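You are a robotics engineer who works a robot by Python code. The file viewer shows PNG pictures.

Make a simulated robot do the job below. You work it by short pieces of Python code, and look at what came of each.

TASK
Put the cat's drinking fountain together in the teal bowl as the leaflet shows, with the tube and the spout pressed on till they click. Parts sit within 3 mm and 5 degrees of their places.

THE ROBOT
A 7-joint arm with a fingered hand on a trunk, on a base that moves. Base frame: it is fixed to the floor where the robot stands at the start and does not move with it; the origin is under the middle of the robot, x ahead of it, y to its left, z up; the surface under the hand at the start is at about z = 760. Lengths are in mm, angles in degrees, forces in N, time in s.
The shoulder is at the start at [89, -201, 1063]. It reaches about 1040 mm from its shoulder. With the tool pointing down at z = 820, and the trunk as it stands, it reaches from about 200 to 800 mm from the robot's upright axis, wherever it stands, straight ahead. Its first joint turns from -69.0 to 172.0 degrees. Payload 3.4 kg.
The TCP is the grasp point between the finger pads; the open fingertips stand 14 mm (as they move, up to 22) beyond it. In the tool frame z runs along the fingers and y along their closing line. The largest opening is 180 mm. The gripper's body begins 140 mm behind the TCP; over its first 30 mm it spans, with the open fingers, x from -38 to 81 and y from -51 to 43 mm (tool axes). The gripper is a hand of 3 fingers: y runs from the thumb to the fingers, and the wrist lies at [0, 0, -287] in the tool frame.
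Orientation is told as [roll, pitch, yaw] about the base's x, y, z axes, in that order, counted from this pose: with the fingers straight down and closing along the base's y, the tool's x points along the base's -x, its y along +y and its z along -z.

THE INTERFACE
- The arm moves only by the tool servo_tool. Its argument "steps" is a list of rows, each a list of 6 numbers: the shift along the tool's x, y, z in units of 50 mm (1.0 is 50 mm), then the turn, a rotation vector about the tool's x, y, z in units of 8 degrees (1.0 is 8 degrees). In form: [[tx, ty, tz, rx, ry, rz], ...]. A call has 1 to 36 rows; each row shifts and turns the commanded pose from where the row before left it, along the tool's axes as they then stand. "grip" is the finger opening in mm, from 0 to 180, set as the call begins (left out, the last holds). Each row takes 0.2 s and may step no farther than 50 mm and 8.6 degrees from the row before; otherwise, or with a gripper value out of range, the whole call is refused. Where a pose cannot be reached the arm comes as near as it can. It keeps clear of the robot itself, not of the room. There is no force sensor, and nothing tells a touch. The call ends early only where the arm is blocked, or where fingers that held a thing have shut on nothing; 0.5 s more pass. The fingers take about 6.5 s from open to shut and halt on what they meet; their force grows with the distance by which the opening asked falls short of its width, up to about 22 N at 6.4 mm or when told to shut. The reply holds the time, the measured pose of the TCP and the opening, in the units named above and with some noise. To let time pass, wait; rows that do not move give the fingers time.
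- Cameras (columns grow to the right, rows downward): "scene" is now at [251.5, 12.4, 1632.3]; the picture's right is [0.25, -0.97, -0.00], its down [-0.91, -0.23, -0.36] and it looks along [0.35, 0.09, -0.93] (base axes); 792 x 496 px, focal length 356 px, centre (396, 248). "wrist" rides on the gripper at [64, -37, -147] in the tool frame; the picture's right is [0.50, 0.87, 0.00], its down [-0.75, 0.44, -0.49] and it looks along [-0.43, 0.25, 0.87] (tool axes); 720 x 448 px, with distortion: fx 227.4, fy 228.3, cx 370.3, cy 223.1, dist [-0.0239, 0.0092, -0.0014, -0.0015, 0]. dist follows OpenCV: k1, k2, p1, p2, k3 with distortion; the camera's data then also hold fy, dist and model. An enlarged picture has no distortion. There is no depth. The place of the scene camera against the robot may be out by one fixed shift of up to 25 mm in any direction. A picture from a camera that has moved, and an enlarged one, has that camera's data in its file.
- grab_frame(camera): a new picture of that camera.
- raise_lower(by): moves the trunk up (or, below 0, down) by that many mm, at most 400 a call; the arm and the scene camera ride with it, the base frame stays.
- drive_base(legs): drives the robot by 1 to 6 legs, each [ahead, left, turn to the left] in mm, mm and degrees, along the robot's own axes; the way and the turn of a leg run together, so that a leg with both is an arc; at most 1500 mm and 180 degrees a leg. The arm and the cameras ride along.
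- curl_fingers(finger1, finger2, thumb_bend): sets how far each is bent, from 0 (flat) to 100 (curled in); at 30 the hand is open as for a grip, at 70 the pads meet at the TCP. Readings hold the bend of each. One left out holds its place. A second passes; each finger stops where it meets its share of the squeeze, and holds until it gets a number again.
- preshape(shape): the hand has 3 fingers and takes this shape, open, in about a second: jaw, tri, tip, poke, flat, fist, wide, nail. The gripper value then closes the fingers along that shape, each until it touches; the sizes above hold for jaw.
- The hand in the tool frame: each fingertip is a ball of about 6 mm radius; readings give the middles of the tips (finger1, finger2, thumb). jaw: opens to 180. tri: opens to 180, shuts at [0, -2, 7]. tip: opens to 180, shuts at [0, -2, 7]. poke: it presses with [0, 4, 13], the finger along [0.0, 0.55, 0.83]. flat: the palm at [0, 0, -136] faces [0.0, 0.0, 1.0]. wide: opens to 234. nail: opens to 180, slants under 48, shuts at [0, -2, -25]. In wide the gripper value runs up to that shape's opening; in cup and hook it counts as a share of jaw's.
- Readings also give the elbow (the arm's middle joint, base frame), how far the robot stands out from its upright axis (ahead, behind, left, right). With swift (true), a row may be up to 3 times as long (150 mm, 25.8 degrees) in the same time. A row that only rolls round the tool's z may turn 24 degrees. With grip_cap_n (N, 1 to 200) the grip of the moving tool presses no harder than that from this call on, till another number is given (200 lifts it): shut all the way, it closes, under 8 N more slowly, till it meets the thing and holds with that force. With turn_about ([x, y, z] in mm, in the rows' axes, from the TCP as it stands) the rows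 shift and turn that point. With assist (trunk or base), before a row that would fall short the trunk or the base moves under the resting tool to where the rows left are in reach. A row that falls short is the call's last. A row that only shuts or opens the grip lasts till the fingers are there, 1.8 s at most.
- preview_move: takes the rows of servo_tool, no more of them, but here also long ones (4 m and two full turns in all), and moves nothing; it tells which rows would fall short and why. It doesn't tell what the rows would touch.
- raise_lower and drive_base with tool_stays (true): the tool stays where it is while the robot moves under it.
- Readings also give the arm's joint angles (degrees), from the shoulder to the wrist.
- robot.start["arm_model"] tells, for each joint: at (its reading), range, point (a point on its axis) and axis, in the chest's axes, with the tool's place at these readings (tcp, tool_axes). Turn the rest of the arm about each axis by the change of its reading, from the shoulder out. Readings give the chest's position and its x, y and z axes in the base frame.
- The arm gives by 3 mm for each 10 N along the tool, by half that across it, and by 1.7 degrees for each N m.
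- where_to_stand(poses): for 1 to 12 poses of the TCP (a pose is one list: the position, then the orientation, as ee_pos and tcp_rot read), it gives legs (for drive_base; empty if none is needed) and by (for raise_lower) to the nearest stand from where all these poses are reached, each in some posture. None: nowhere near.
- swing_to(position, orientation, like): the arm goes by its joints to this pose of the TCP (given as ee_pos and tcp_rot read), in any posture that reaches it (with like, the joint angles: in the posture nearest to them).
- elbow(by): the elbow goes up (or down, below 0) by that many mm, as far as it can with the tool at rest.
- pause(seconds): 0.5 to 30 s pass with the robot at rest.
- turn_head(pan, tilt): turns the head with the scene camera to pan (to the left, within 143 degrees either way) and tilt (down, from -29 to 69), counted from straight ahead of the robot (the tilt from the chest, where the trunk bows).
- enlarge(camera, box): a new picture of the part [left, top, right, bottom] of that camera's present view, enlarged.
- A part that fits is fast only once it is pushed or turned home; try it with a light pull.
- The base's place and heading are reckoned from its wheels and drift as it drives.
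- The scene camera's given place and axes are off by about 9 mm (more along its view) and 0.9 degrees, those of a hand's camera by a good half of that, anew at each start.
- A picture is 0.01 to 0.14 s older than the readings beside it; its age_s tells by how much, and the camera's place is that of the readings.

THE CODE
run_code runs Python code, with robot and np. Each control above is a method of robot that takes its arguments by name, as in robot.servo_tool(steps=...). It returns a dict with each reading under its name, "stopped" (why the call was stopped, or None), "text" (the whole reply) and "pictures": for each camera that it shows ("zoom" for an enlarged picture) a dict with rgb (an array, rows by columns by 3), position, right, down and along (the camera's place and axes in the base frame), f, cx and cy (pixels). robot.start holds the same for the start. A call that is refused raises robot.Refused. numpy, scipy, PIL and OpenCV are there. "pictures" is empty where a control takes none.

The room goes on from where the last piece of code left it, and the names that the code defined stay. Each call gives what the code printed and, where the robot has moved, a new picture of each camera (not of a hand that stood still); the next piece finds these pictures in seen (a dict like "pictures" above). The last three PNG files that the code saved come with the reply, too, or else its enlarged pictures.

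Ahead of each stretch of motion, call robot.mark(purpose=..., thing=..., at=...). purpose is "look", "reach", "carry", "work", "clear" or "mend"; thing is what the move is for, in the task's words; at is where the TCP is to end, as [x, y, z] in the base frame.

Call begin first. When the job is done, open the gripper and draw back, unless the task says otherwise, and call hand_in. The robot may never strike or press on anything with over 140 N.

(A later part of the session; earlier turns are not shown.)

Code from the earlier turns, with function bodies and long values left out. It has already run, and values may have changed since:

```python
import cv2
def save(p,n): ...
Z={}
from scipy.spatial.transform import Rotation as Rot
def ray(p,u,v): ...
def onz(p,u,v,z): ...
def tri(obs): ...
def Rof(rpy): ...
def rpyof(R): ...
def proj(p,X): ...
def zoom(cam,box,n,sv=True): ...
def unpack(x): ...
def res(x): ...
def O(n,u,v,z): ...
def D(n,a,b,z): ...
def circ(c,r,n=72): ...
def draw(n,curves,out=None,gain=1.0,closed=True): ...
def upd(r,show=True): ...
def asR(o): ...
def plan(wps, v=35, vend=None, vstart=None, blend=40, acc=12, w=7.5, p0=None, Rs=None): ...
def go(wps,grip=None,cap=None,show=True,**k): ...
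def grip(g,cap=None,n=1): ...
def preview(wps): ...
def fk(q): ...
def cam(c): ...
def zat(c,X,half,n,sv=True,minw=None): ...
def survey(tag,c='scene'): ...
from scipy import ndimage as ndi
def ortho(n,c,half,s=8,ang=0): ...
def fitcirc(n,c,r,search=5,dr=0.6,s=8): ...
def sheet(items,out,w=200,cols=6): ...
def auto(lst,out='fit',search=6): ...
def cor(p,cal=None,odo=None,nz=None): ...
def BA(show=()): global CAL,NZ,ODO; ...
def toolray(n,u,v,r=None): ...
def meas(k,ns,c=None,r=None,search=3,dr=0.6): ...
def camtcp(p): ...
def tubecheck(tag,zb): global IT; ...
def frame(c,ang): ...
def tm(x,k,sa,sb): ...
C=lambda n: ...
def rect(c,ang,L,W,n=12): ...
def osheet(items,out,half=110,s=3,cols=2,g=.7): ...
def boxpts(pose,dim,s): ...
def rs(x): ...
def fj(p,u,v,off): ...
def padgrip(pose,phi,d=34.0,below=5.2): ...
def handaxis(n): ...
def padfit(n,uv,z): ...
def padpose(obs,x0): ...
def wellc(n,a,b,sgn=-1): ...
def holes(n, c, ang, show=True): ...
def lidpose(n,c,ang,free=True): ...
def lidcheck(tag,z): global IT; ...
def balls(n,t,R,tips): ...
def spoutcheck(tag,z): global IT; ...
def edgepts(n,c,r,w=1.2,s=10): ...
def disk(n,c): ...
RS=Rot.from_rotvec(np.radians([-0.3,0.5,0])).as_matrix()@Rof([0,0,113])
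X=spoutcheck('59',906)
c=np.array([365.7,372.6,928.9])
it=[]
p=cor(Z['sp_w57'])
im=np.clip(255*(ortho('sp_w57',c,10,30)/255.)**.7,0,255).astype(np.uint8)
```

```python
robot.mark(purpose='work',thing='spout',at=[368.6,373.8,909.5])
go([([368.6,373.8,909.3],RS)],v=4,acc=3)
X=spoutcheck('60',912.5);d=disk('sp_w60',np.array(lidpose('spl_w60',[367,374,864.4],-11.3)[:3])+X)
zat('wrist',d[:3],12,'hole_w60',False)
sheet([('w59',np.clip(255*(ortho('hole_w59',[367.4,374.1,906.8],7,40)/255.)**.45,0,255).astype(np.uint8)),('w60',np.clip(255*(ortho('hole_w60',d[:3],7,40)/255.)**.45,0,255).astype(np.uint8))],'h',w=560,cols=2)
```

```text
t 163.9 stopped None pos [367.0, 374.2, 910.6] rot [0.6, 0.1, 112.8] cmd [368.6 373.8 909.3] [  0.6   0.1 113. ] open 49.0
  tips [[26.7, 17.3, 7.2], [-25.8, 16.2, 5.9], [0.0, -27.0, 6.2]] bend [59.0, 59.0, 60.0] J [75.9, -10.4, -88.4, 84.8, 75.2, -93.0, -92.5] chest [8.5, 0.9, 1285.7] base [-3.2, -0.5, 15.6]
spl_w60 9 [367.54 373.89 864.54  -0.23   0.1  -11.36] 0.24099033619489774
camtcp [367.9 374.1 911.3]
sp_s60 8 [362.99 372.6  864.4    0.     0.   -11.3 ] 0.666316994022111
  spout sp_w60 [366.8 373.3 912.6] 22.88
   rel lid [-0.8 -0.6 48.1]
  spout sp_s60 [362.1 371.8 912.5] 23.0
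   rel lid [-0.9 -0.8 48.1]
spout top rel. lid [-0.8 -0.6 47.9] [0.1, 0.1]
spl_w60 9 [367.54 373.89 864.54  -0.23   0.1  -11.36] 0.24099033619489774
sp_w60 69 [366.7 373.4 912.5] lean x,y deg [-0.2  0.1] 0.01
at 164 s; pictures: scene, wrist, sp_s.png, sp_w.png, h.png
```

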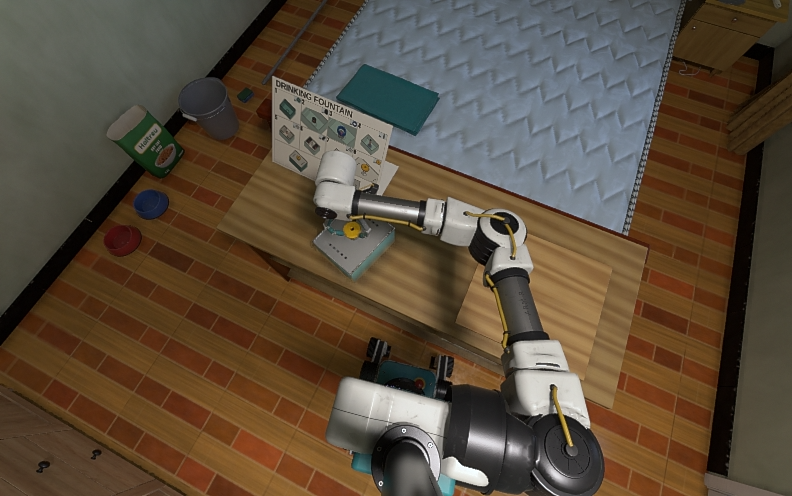

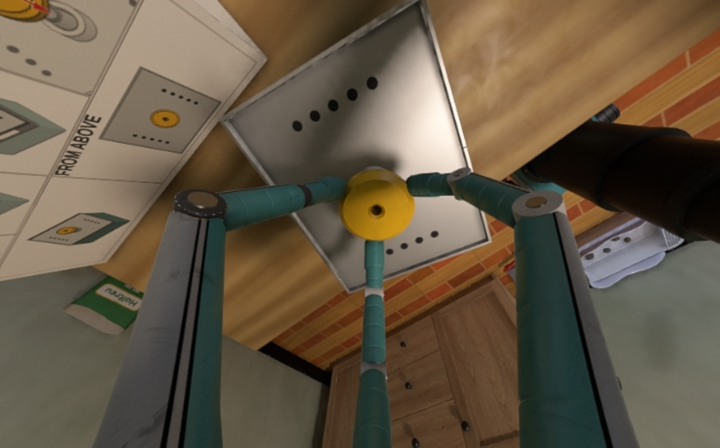

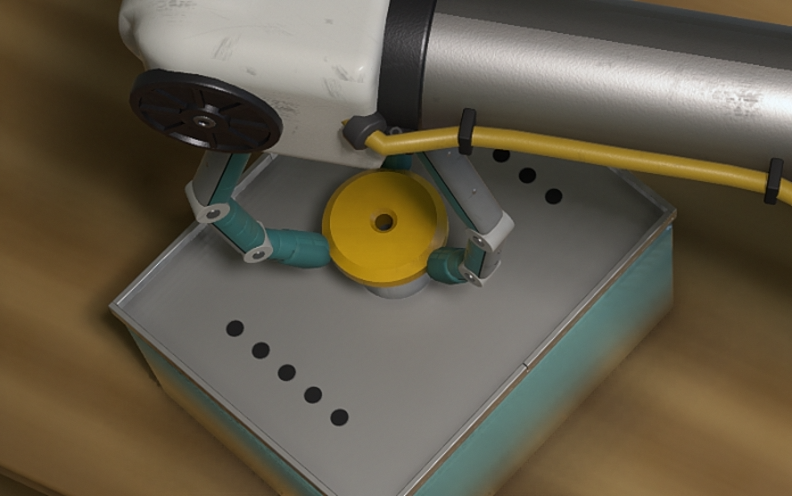

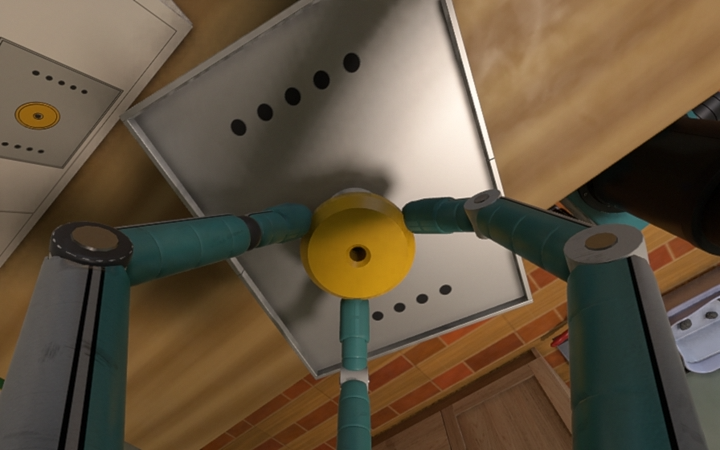

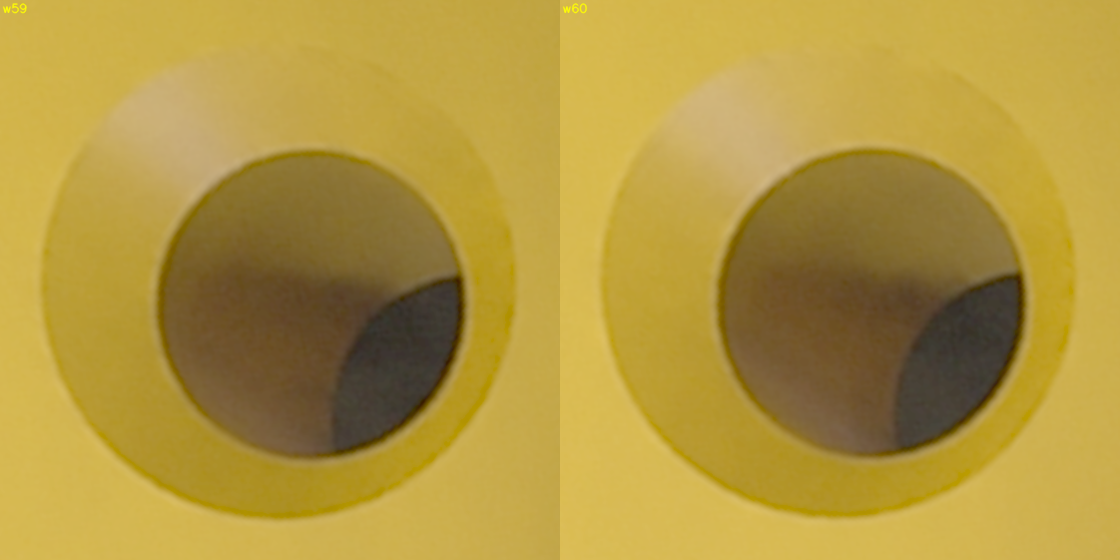

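```python
acc=[]
for i in range(8):
    zat('wrist',d[:3],12,'hole_w60',False);acc.append(ortho('hole_w60',d[:3],7,60).astype(float))
m=np.mean(acc,0);m0=ortho('hole_w59',[367.4,374.1,906.8],7,60).astype(float)
def st(m):
    g=ndi.gaussian_filter(m[...,2],3);ref=np.median(g[540:600,600:660]);print(ref);return np.dstack([np.clip((g-ref)*12+128,0,255)]*3).astype(np.uint8)
a=st(m0);b=st(m);b2=b.copy();p=cor(Z['hole_w60'])
q=np.array([onz(p,*u,d[2]) for u in proj(p,circ(d[:3]-[0,0,13+4.1+0.9],6.2))])-d[:3];cv2.polylines(b2,[np.round(np.c_[(7+q[:,0])*60,(7-q[:,1])*60]).astype(np.int32)],True,(255,0,0),1,cv2.LINE_AA)
sheet([('pressed',a[380:740,420:780]),('pulled',b[380:740,420:780]),('if loose',b2[380:740,420:780])],'h',w=420,cols=3)
```

```text
6.61102892161699
8.187376377029807
at 164 s; pictures: h.png
```

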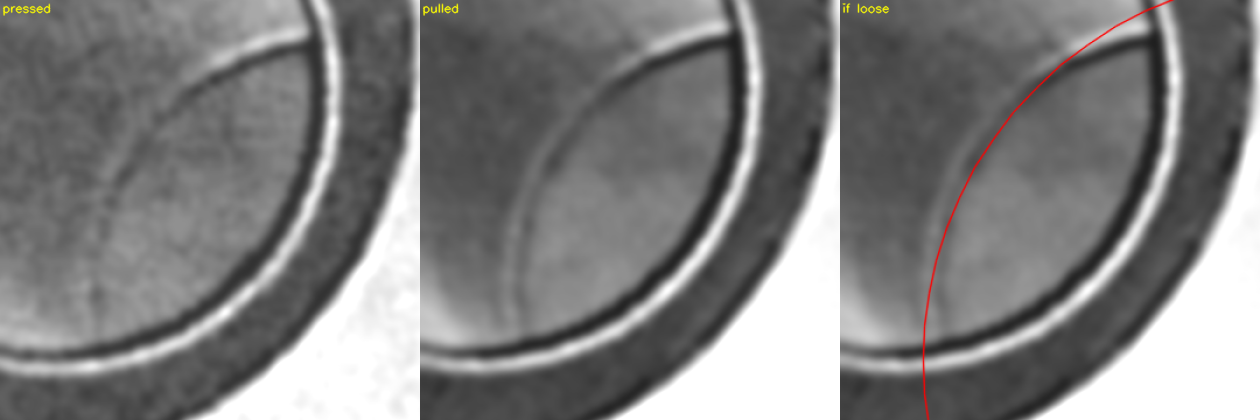

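```python
robot.mark(purpose='work',thing='spout',at=[368.8,374,911])
go([([368.8,374.0,910.9],RS)],v=2,acc=3)
X=spoutcheck('61',914);d=disk('sp_w61',np.array(lidpose('spl_w61',[367,374,864.4],-11.3)[:3])+X)
acc=[]
for i in range(6):
    zat('wrist',d[:3],12,'hole_w61',False);acc.append(ortho('hole_w61',d[:3],7,60).astype(float))
c_=st(np.mean(acc,0));c2=c_.copy();p=cor(Z['hole_w61'])
q=np.array([onz(p,*u,d[2]) for u in proj(p,circ(d[:3]-[0,0,13+X[2]-43.8+0.9],6.2))])-d[:3];cv2.polylines(c2,[np.round(np.c_[(7+q[:,0])*60,(7-q[:,1])*60]).astype(np.int32)],True,(255,0,0),1,cv2.LINE_AA)
sheet([('4 mm',b[380:740,420:780]),('now',c_[380:740,420:780]),('if loose',c2[380:740,420:780])],'h',w=420,cols=3)
```

```text
t 164.3 stopped None pos [367.3, 371.6, 911.5] rot [0.6, 0.1, 112.8] cmd [368.8 374.  910.9] [  0.6   0.1 113. ] open 49.0
  tips [[26.7, 17.3, 7.2], [-25.8, 16.2, 5.9], [0.0, -27.0, 6.2]] bend [59.0, 59.0, 60.0] J [76.0, -10.3, -88.3, 84.9, 75.3, -93.1, -92.5] chest [8.6, 0.9, 1285.8] base [-3.1, -0.6, 15.6]
spl_w61 9 [367.24 373.19 862.71  -0.26  -0.01 -11.33] 0.17919820447622214
camtcp [367.8 373.  910.5]
sp_s61 8 [362.95 372.61 864.4    0.    -0.   -11.27] 0.24437197274306754
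  spout sp_w61 [366.8 372.1 912.3] 22.8
   rel lid [-0.4 -1.1 49.6]
  spout sp_s61 [362.1 371.2 914. ] 22.95
   rel lid [-0.9 -1.4 49.6]
spout top rel. lid [-0.6 -1.  48.9] [0.2, 0.2]
spl_w61 9 [367.24 373.19 862.71  -0.26  -0.01 -11.33] 0.17919820447622214
sp_w61 69 [366.5 372.3 911.6] lean x,y deg [-0.3  0.1] 0.02
7.923731591765822
at 164 s; pictures: scene, wrist, sp_s.png, sp_w.png, h.png
```

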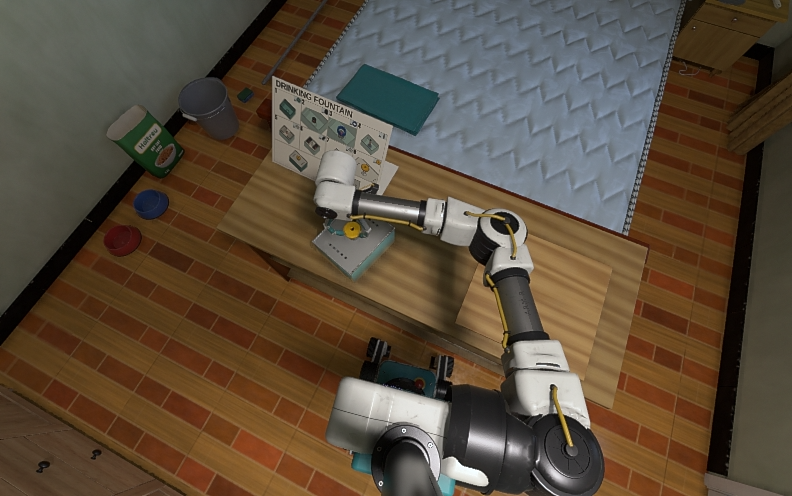

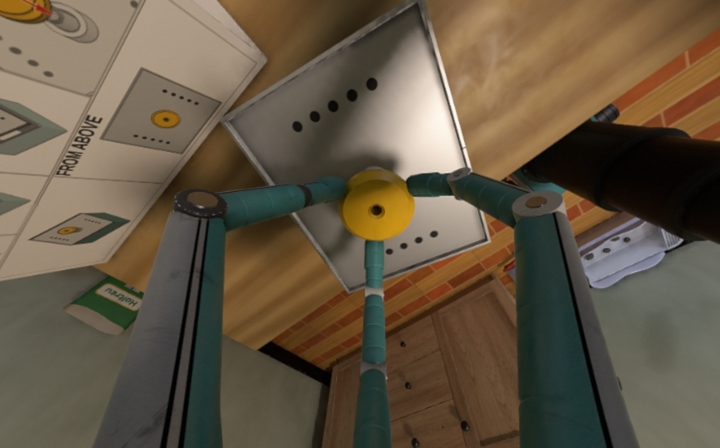

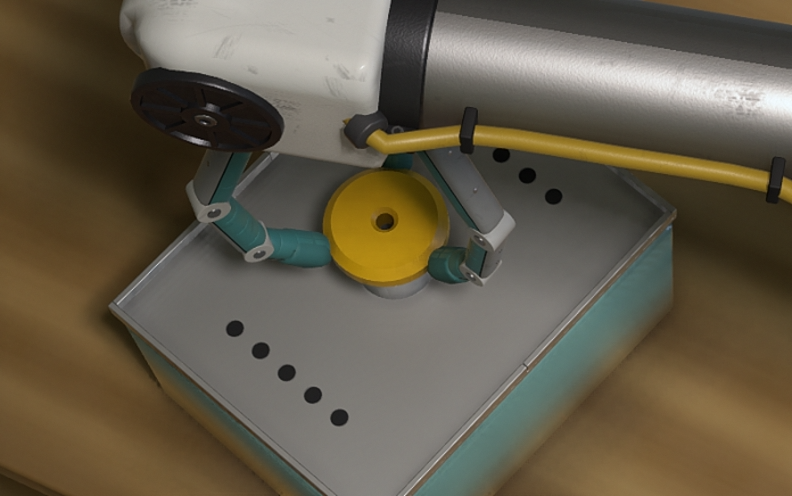

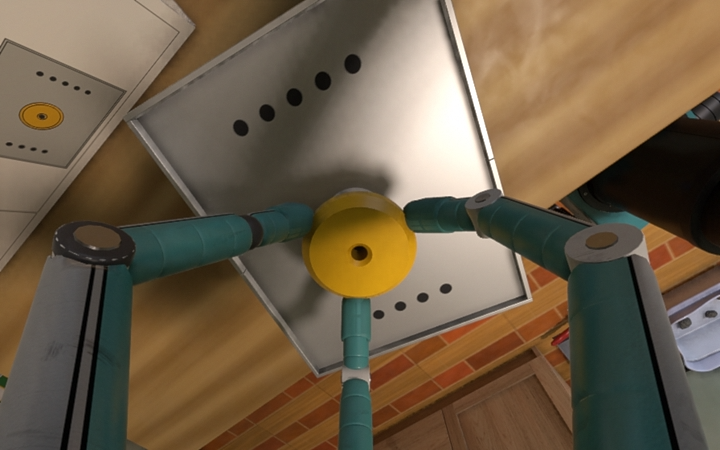

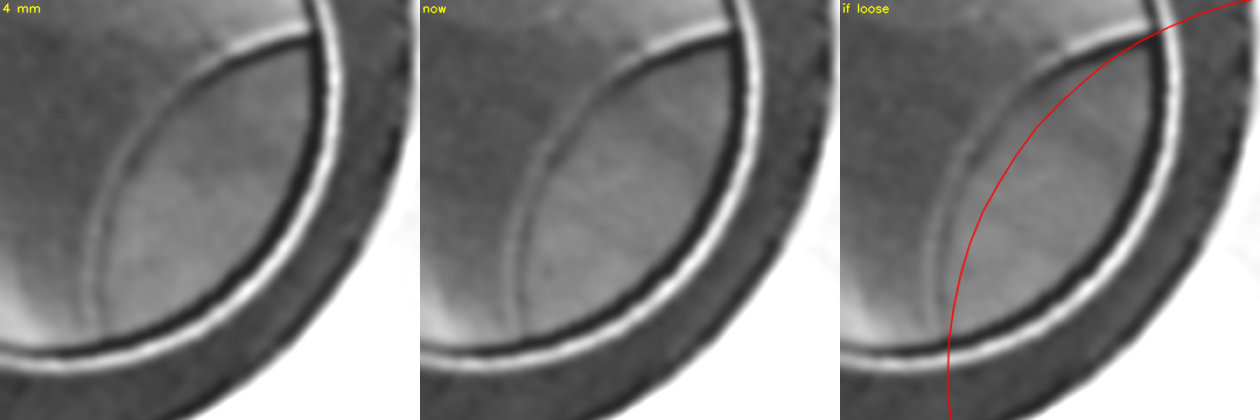

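```python
robot.mark(purpose='work',thing='spout',at=[368.9,374.3,905])
go([([368.9,374.3,902],RS)],v=3,acc=3)
X=spoutcheck('62',908.3);d=disk('sp_w62',np.array(lidpose('spl_w62',[367,374,864.4],-11.3)[:3])+X)
```

```text
t 165.4 stopped None pos [367.2, 375.1, 906.1] rot [0.5, 0.1, 112.8] cmd [368.9 374.3 902. ] [  0.6   0.1 113. ] open 49.2
  tips [[26.7, 17.3, 7.2], [-26.2, 16.7, 5.8], [0.0, -27.0, 6.2]] bend [59.0, 59.0, 60.0] J [75.5, -10.7, -88.8, 84.3, 74.9, -92.7, -92.7] chest [8.4, 1.0, 1285.8] base [-3.1, -0.6, 15.6]
spl_w62 9 [367.15 374.51 864.86  -0.09   0.09 -11.27] 0.16179058689638737
camtcp [367.  375.6 907.1]
sp_s62 7 [362.92 372.64 864.4    0.    -0.   -11.28] 0.23333077698248417
  spout sp_w62 [365.8 374.9 908.8] 22.9
   rel lid [-1.4  0.4 43.9]
  spout sp_s62 [361.6 372.8 908.3] 22.95
   rel lid [-1.3  0.2 43.9]
spout top rel. lid [-1.3  0.3 43.9] [0.1, 0.1]
spl_w62 9 [367.15 374.51 864.86  -0.09   0.09 -11.27] 0.16179058689638737
sp_w62 71 [365.8 374.8 908.8] lean x,y deg [-0.1  0.1] 0.01
at 165 s; pictures: scene, wrist, fit.png, sp_s.png, sp_w.png
```

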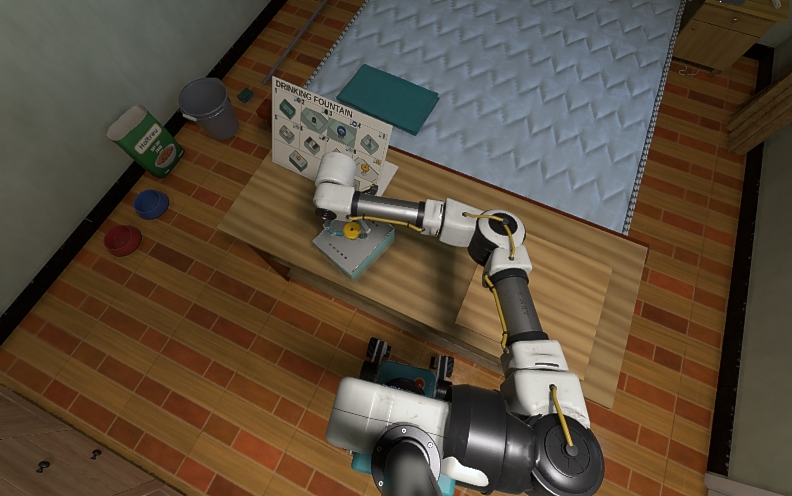

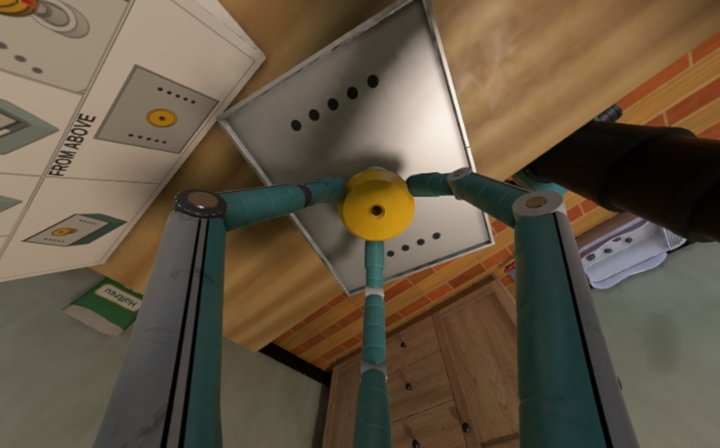

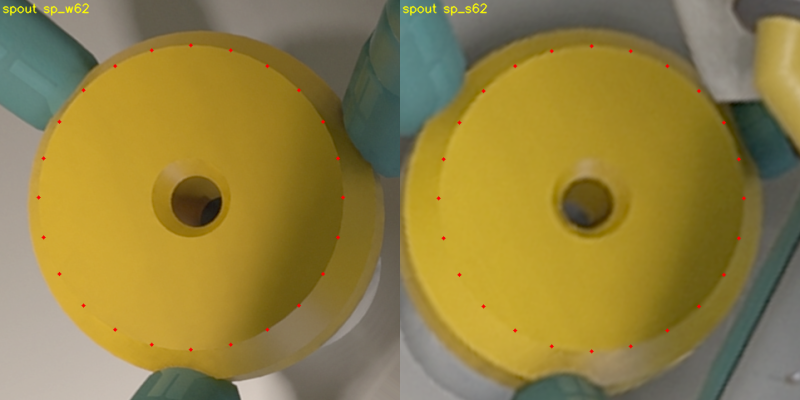

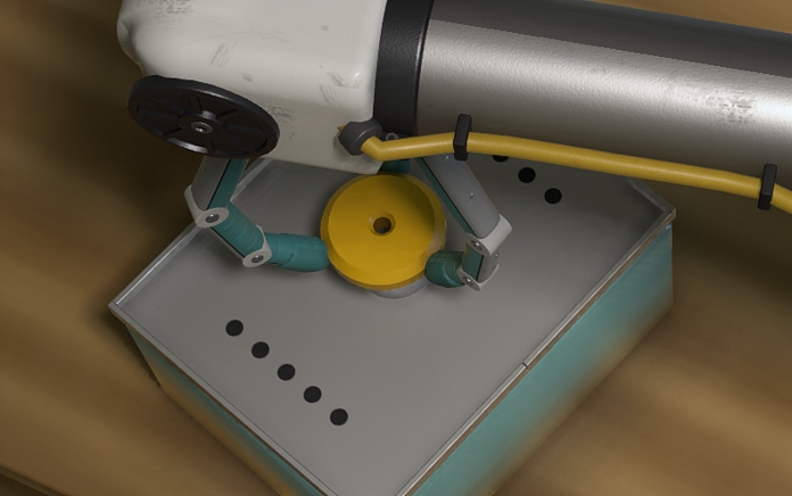

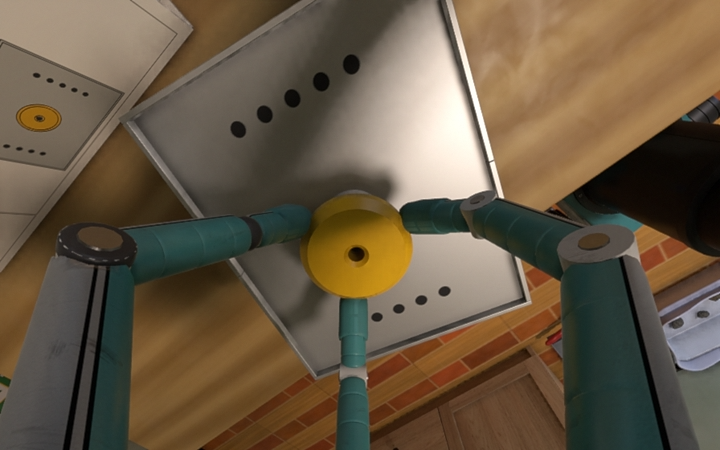

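```python
robot.mark(purpose='clear',thing='spout',at=[420,170,1000])
grip(68)
go([([368.9,374.3,985],113),([420,170,1000],95)],grip=110,v=32,acc=7,blend=35)
zat('scene',[365,373,860],115,'fin_s');zat('wrist',[365,373,860],120,'fin_w')
xs=lidpose('fin_s',[363,372,864.4],-11.3,False);IT=[];X=meas('spout',['fin_s'],c=[362,372.5,908.3],r=22.95,search=3.5,dr=.15);print('spout rel lid',X-xs[:3])
osheet([('fin_s',[363,372.5,868.5],-11.5,[(99,79)]),('bowl_s2',[363,372.5,861],-11.5,[(99,79)])],'o')
```

```text
t 166.7 stopped None pos [366.4, 375.0, 904.0] rot [0.6, 0.1, 112.8] cmd [368.9 374.3 902. ] [  0.6   0.1 113. ] open 68.6
  tips [[34.9, 19.7, 7.3], [-35.3, 20.8, 6.8], [-0.4, -39.6, 6.9]] bend [55.0, 55.0, 55.0] J [75.4, -10.7, -89.0, 84.2, 74.7, -92.5, -92.7] chest [8.6, 1.4, 1285.7] base [-3.2, -0.6, 15.6]
t 170.1 stopped None pos [417.0, 169.9, 1002.0] rot [-0.3, -0.2, 94.7] cmd [ 420.  170. 1000.] [ 0.  0. 95.] open 109.0
  tips [[53.5, 31.3, 6.9], [-52.6, 29.9, 6.8], [-0.1, -61.2, 7.0]] bend [46.0, 46.0, 46.0] J [82.7, 20.8, -81.2, 119.5, 85.7, -98.8, -71.4] chest [10.0, -0.3, 1286.6] base [-3.2, -0.6, 15.6]
fin_s 10 [362.99 372.69 864.4    0.    -0.   -11.26] 0.3223120215345716
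  spout fin_s [362.1 372.9 908.3] 23.0
spout rel lid [-0.8  0.2 43.9]
at 170 s; pictures: scene, wrist, fin_s.png, fin_w.png, o.png
```

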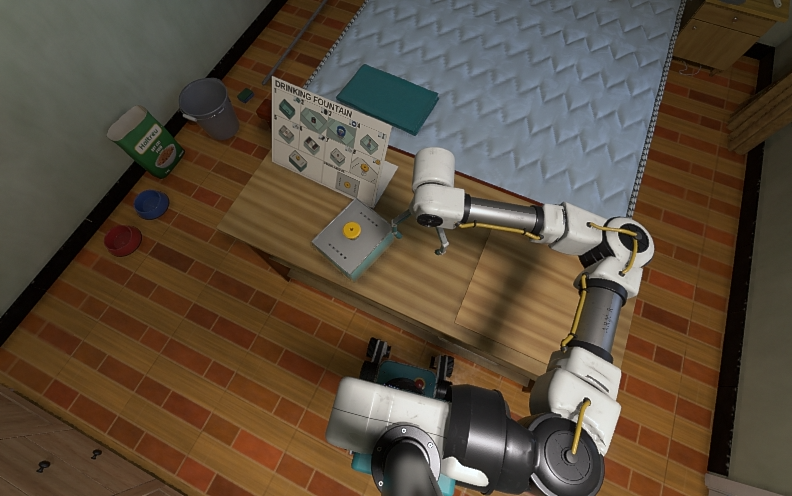

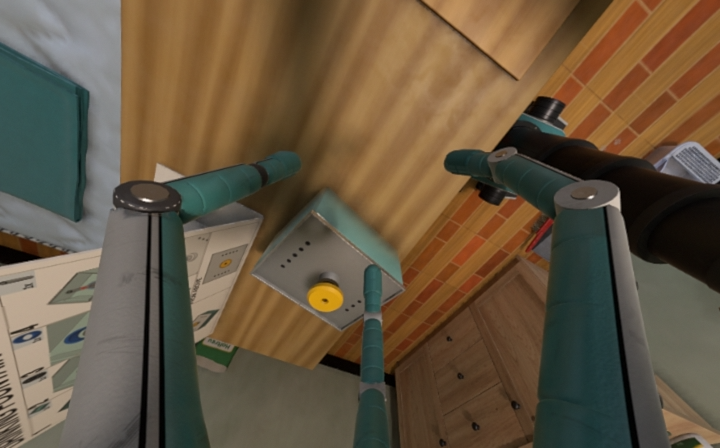

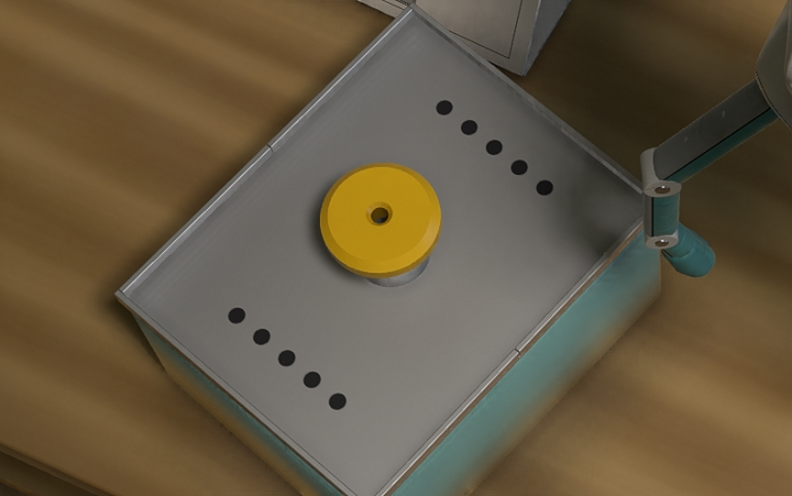

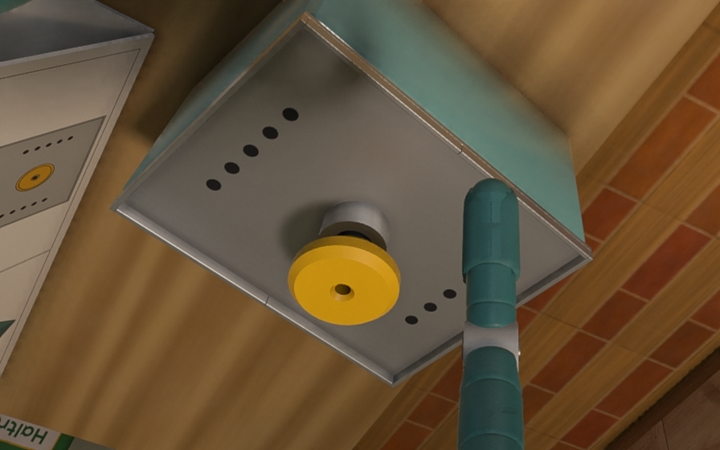

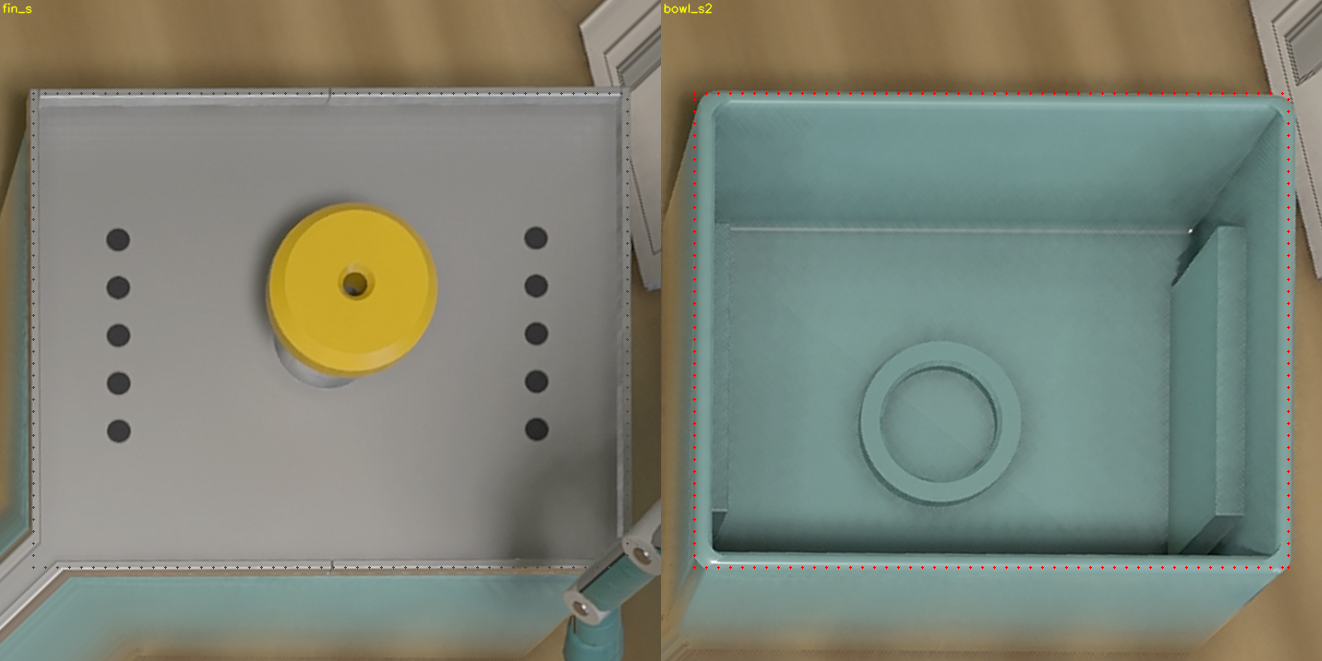

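Request:
hand_in()

```text
Handed in.
```

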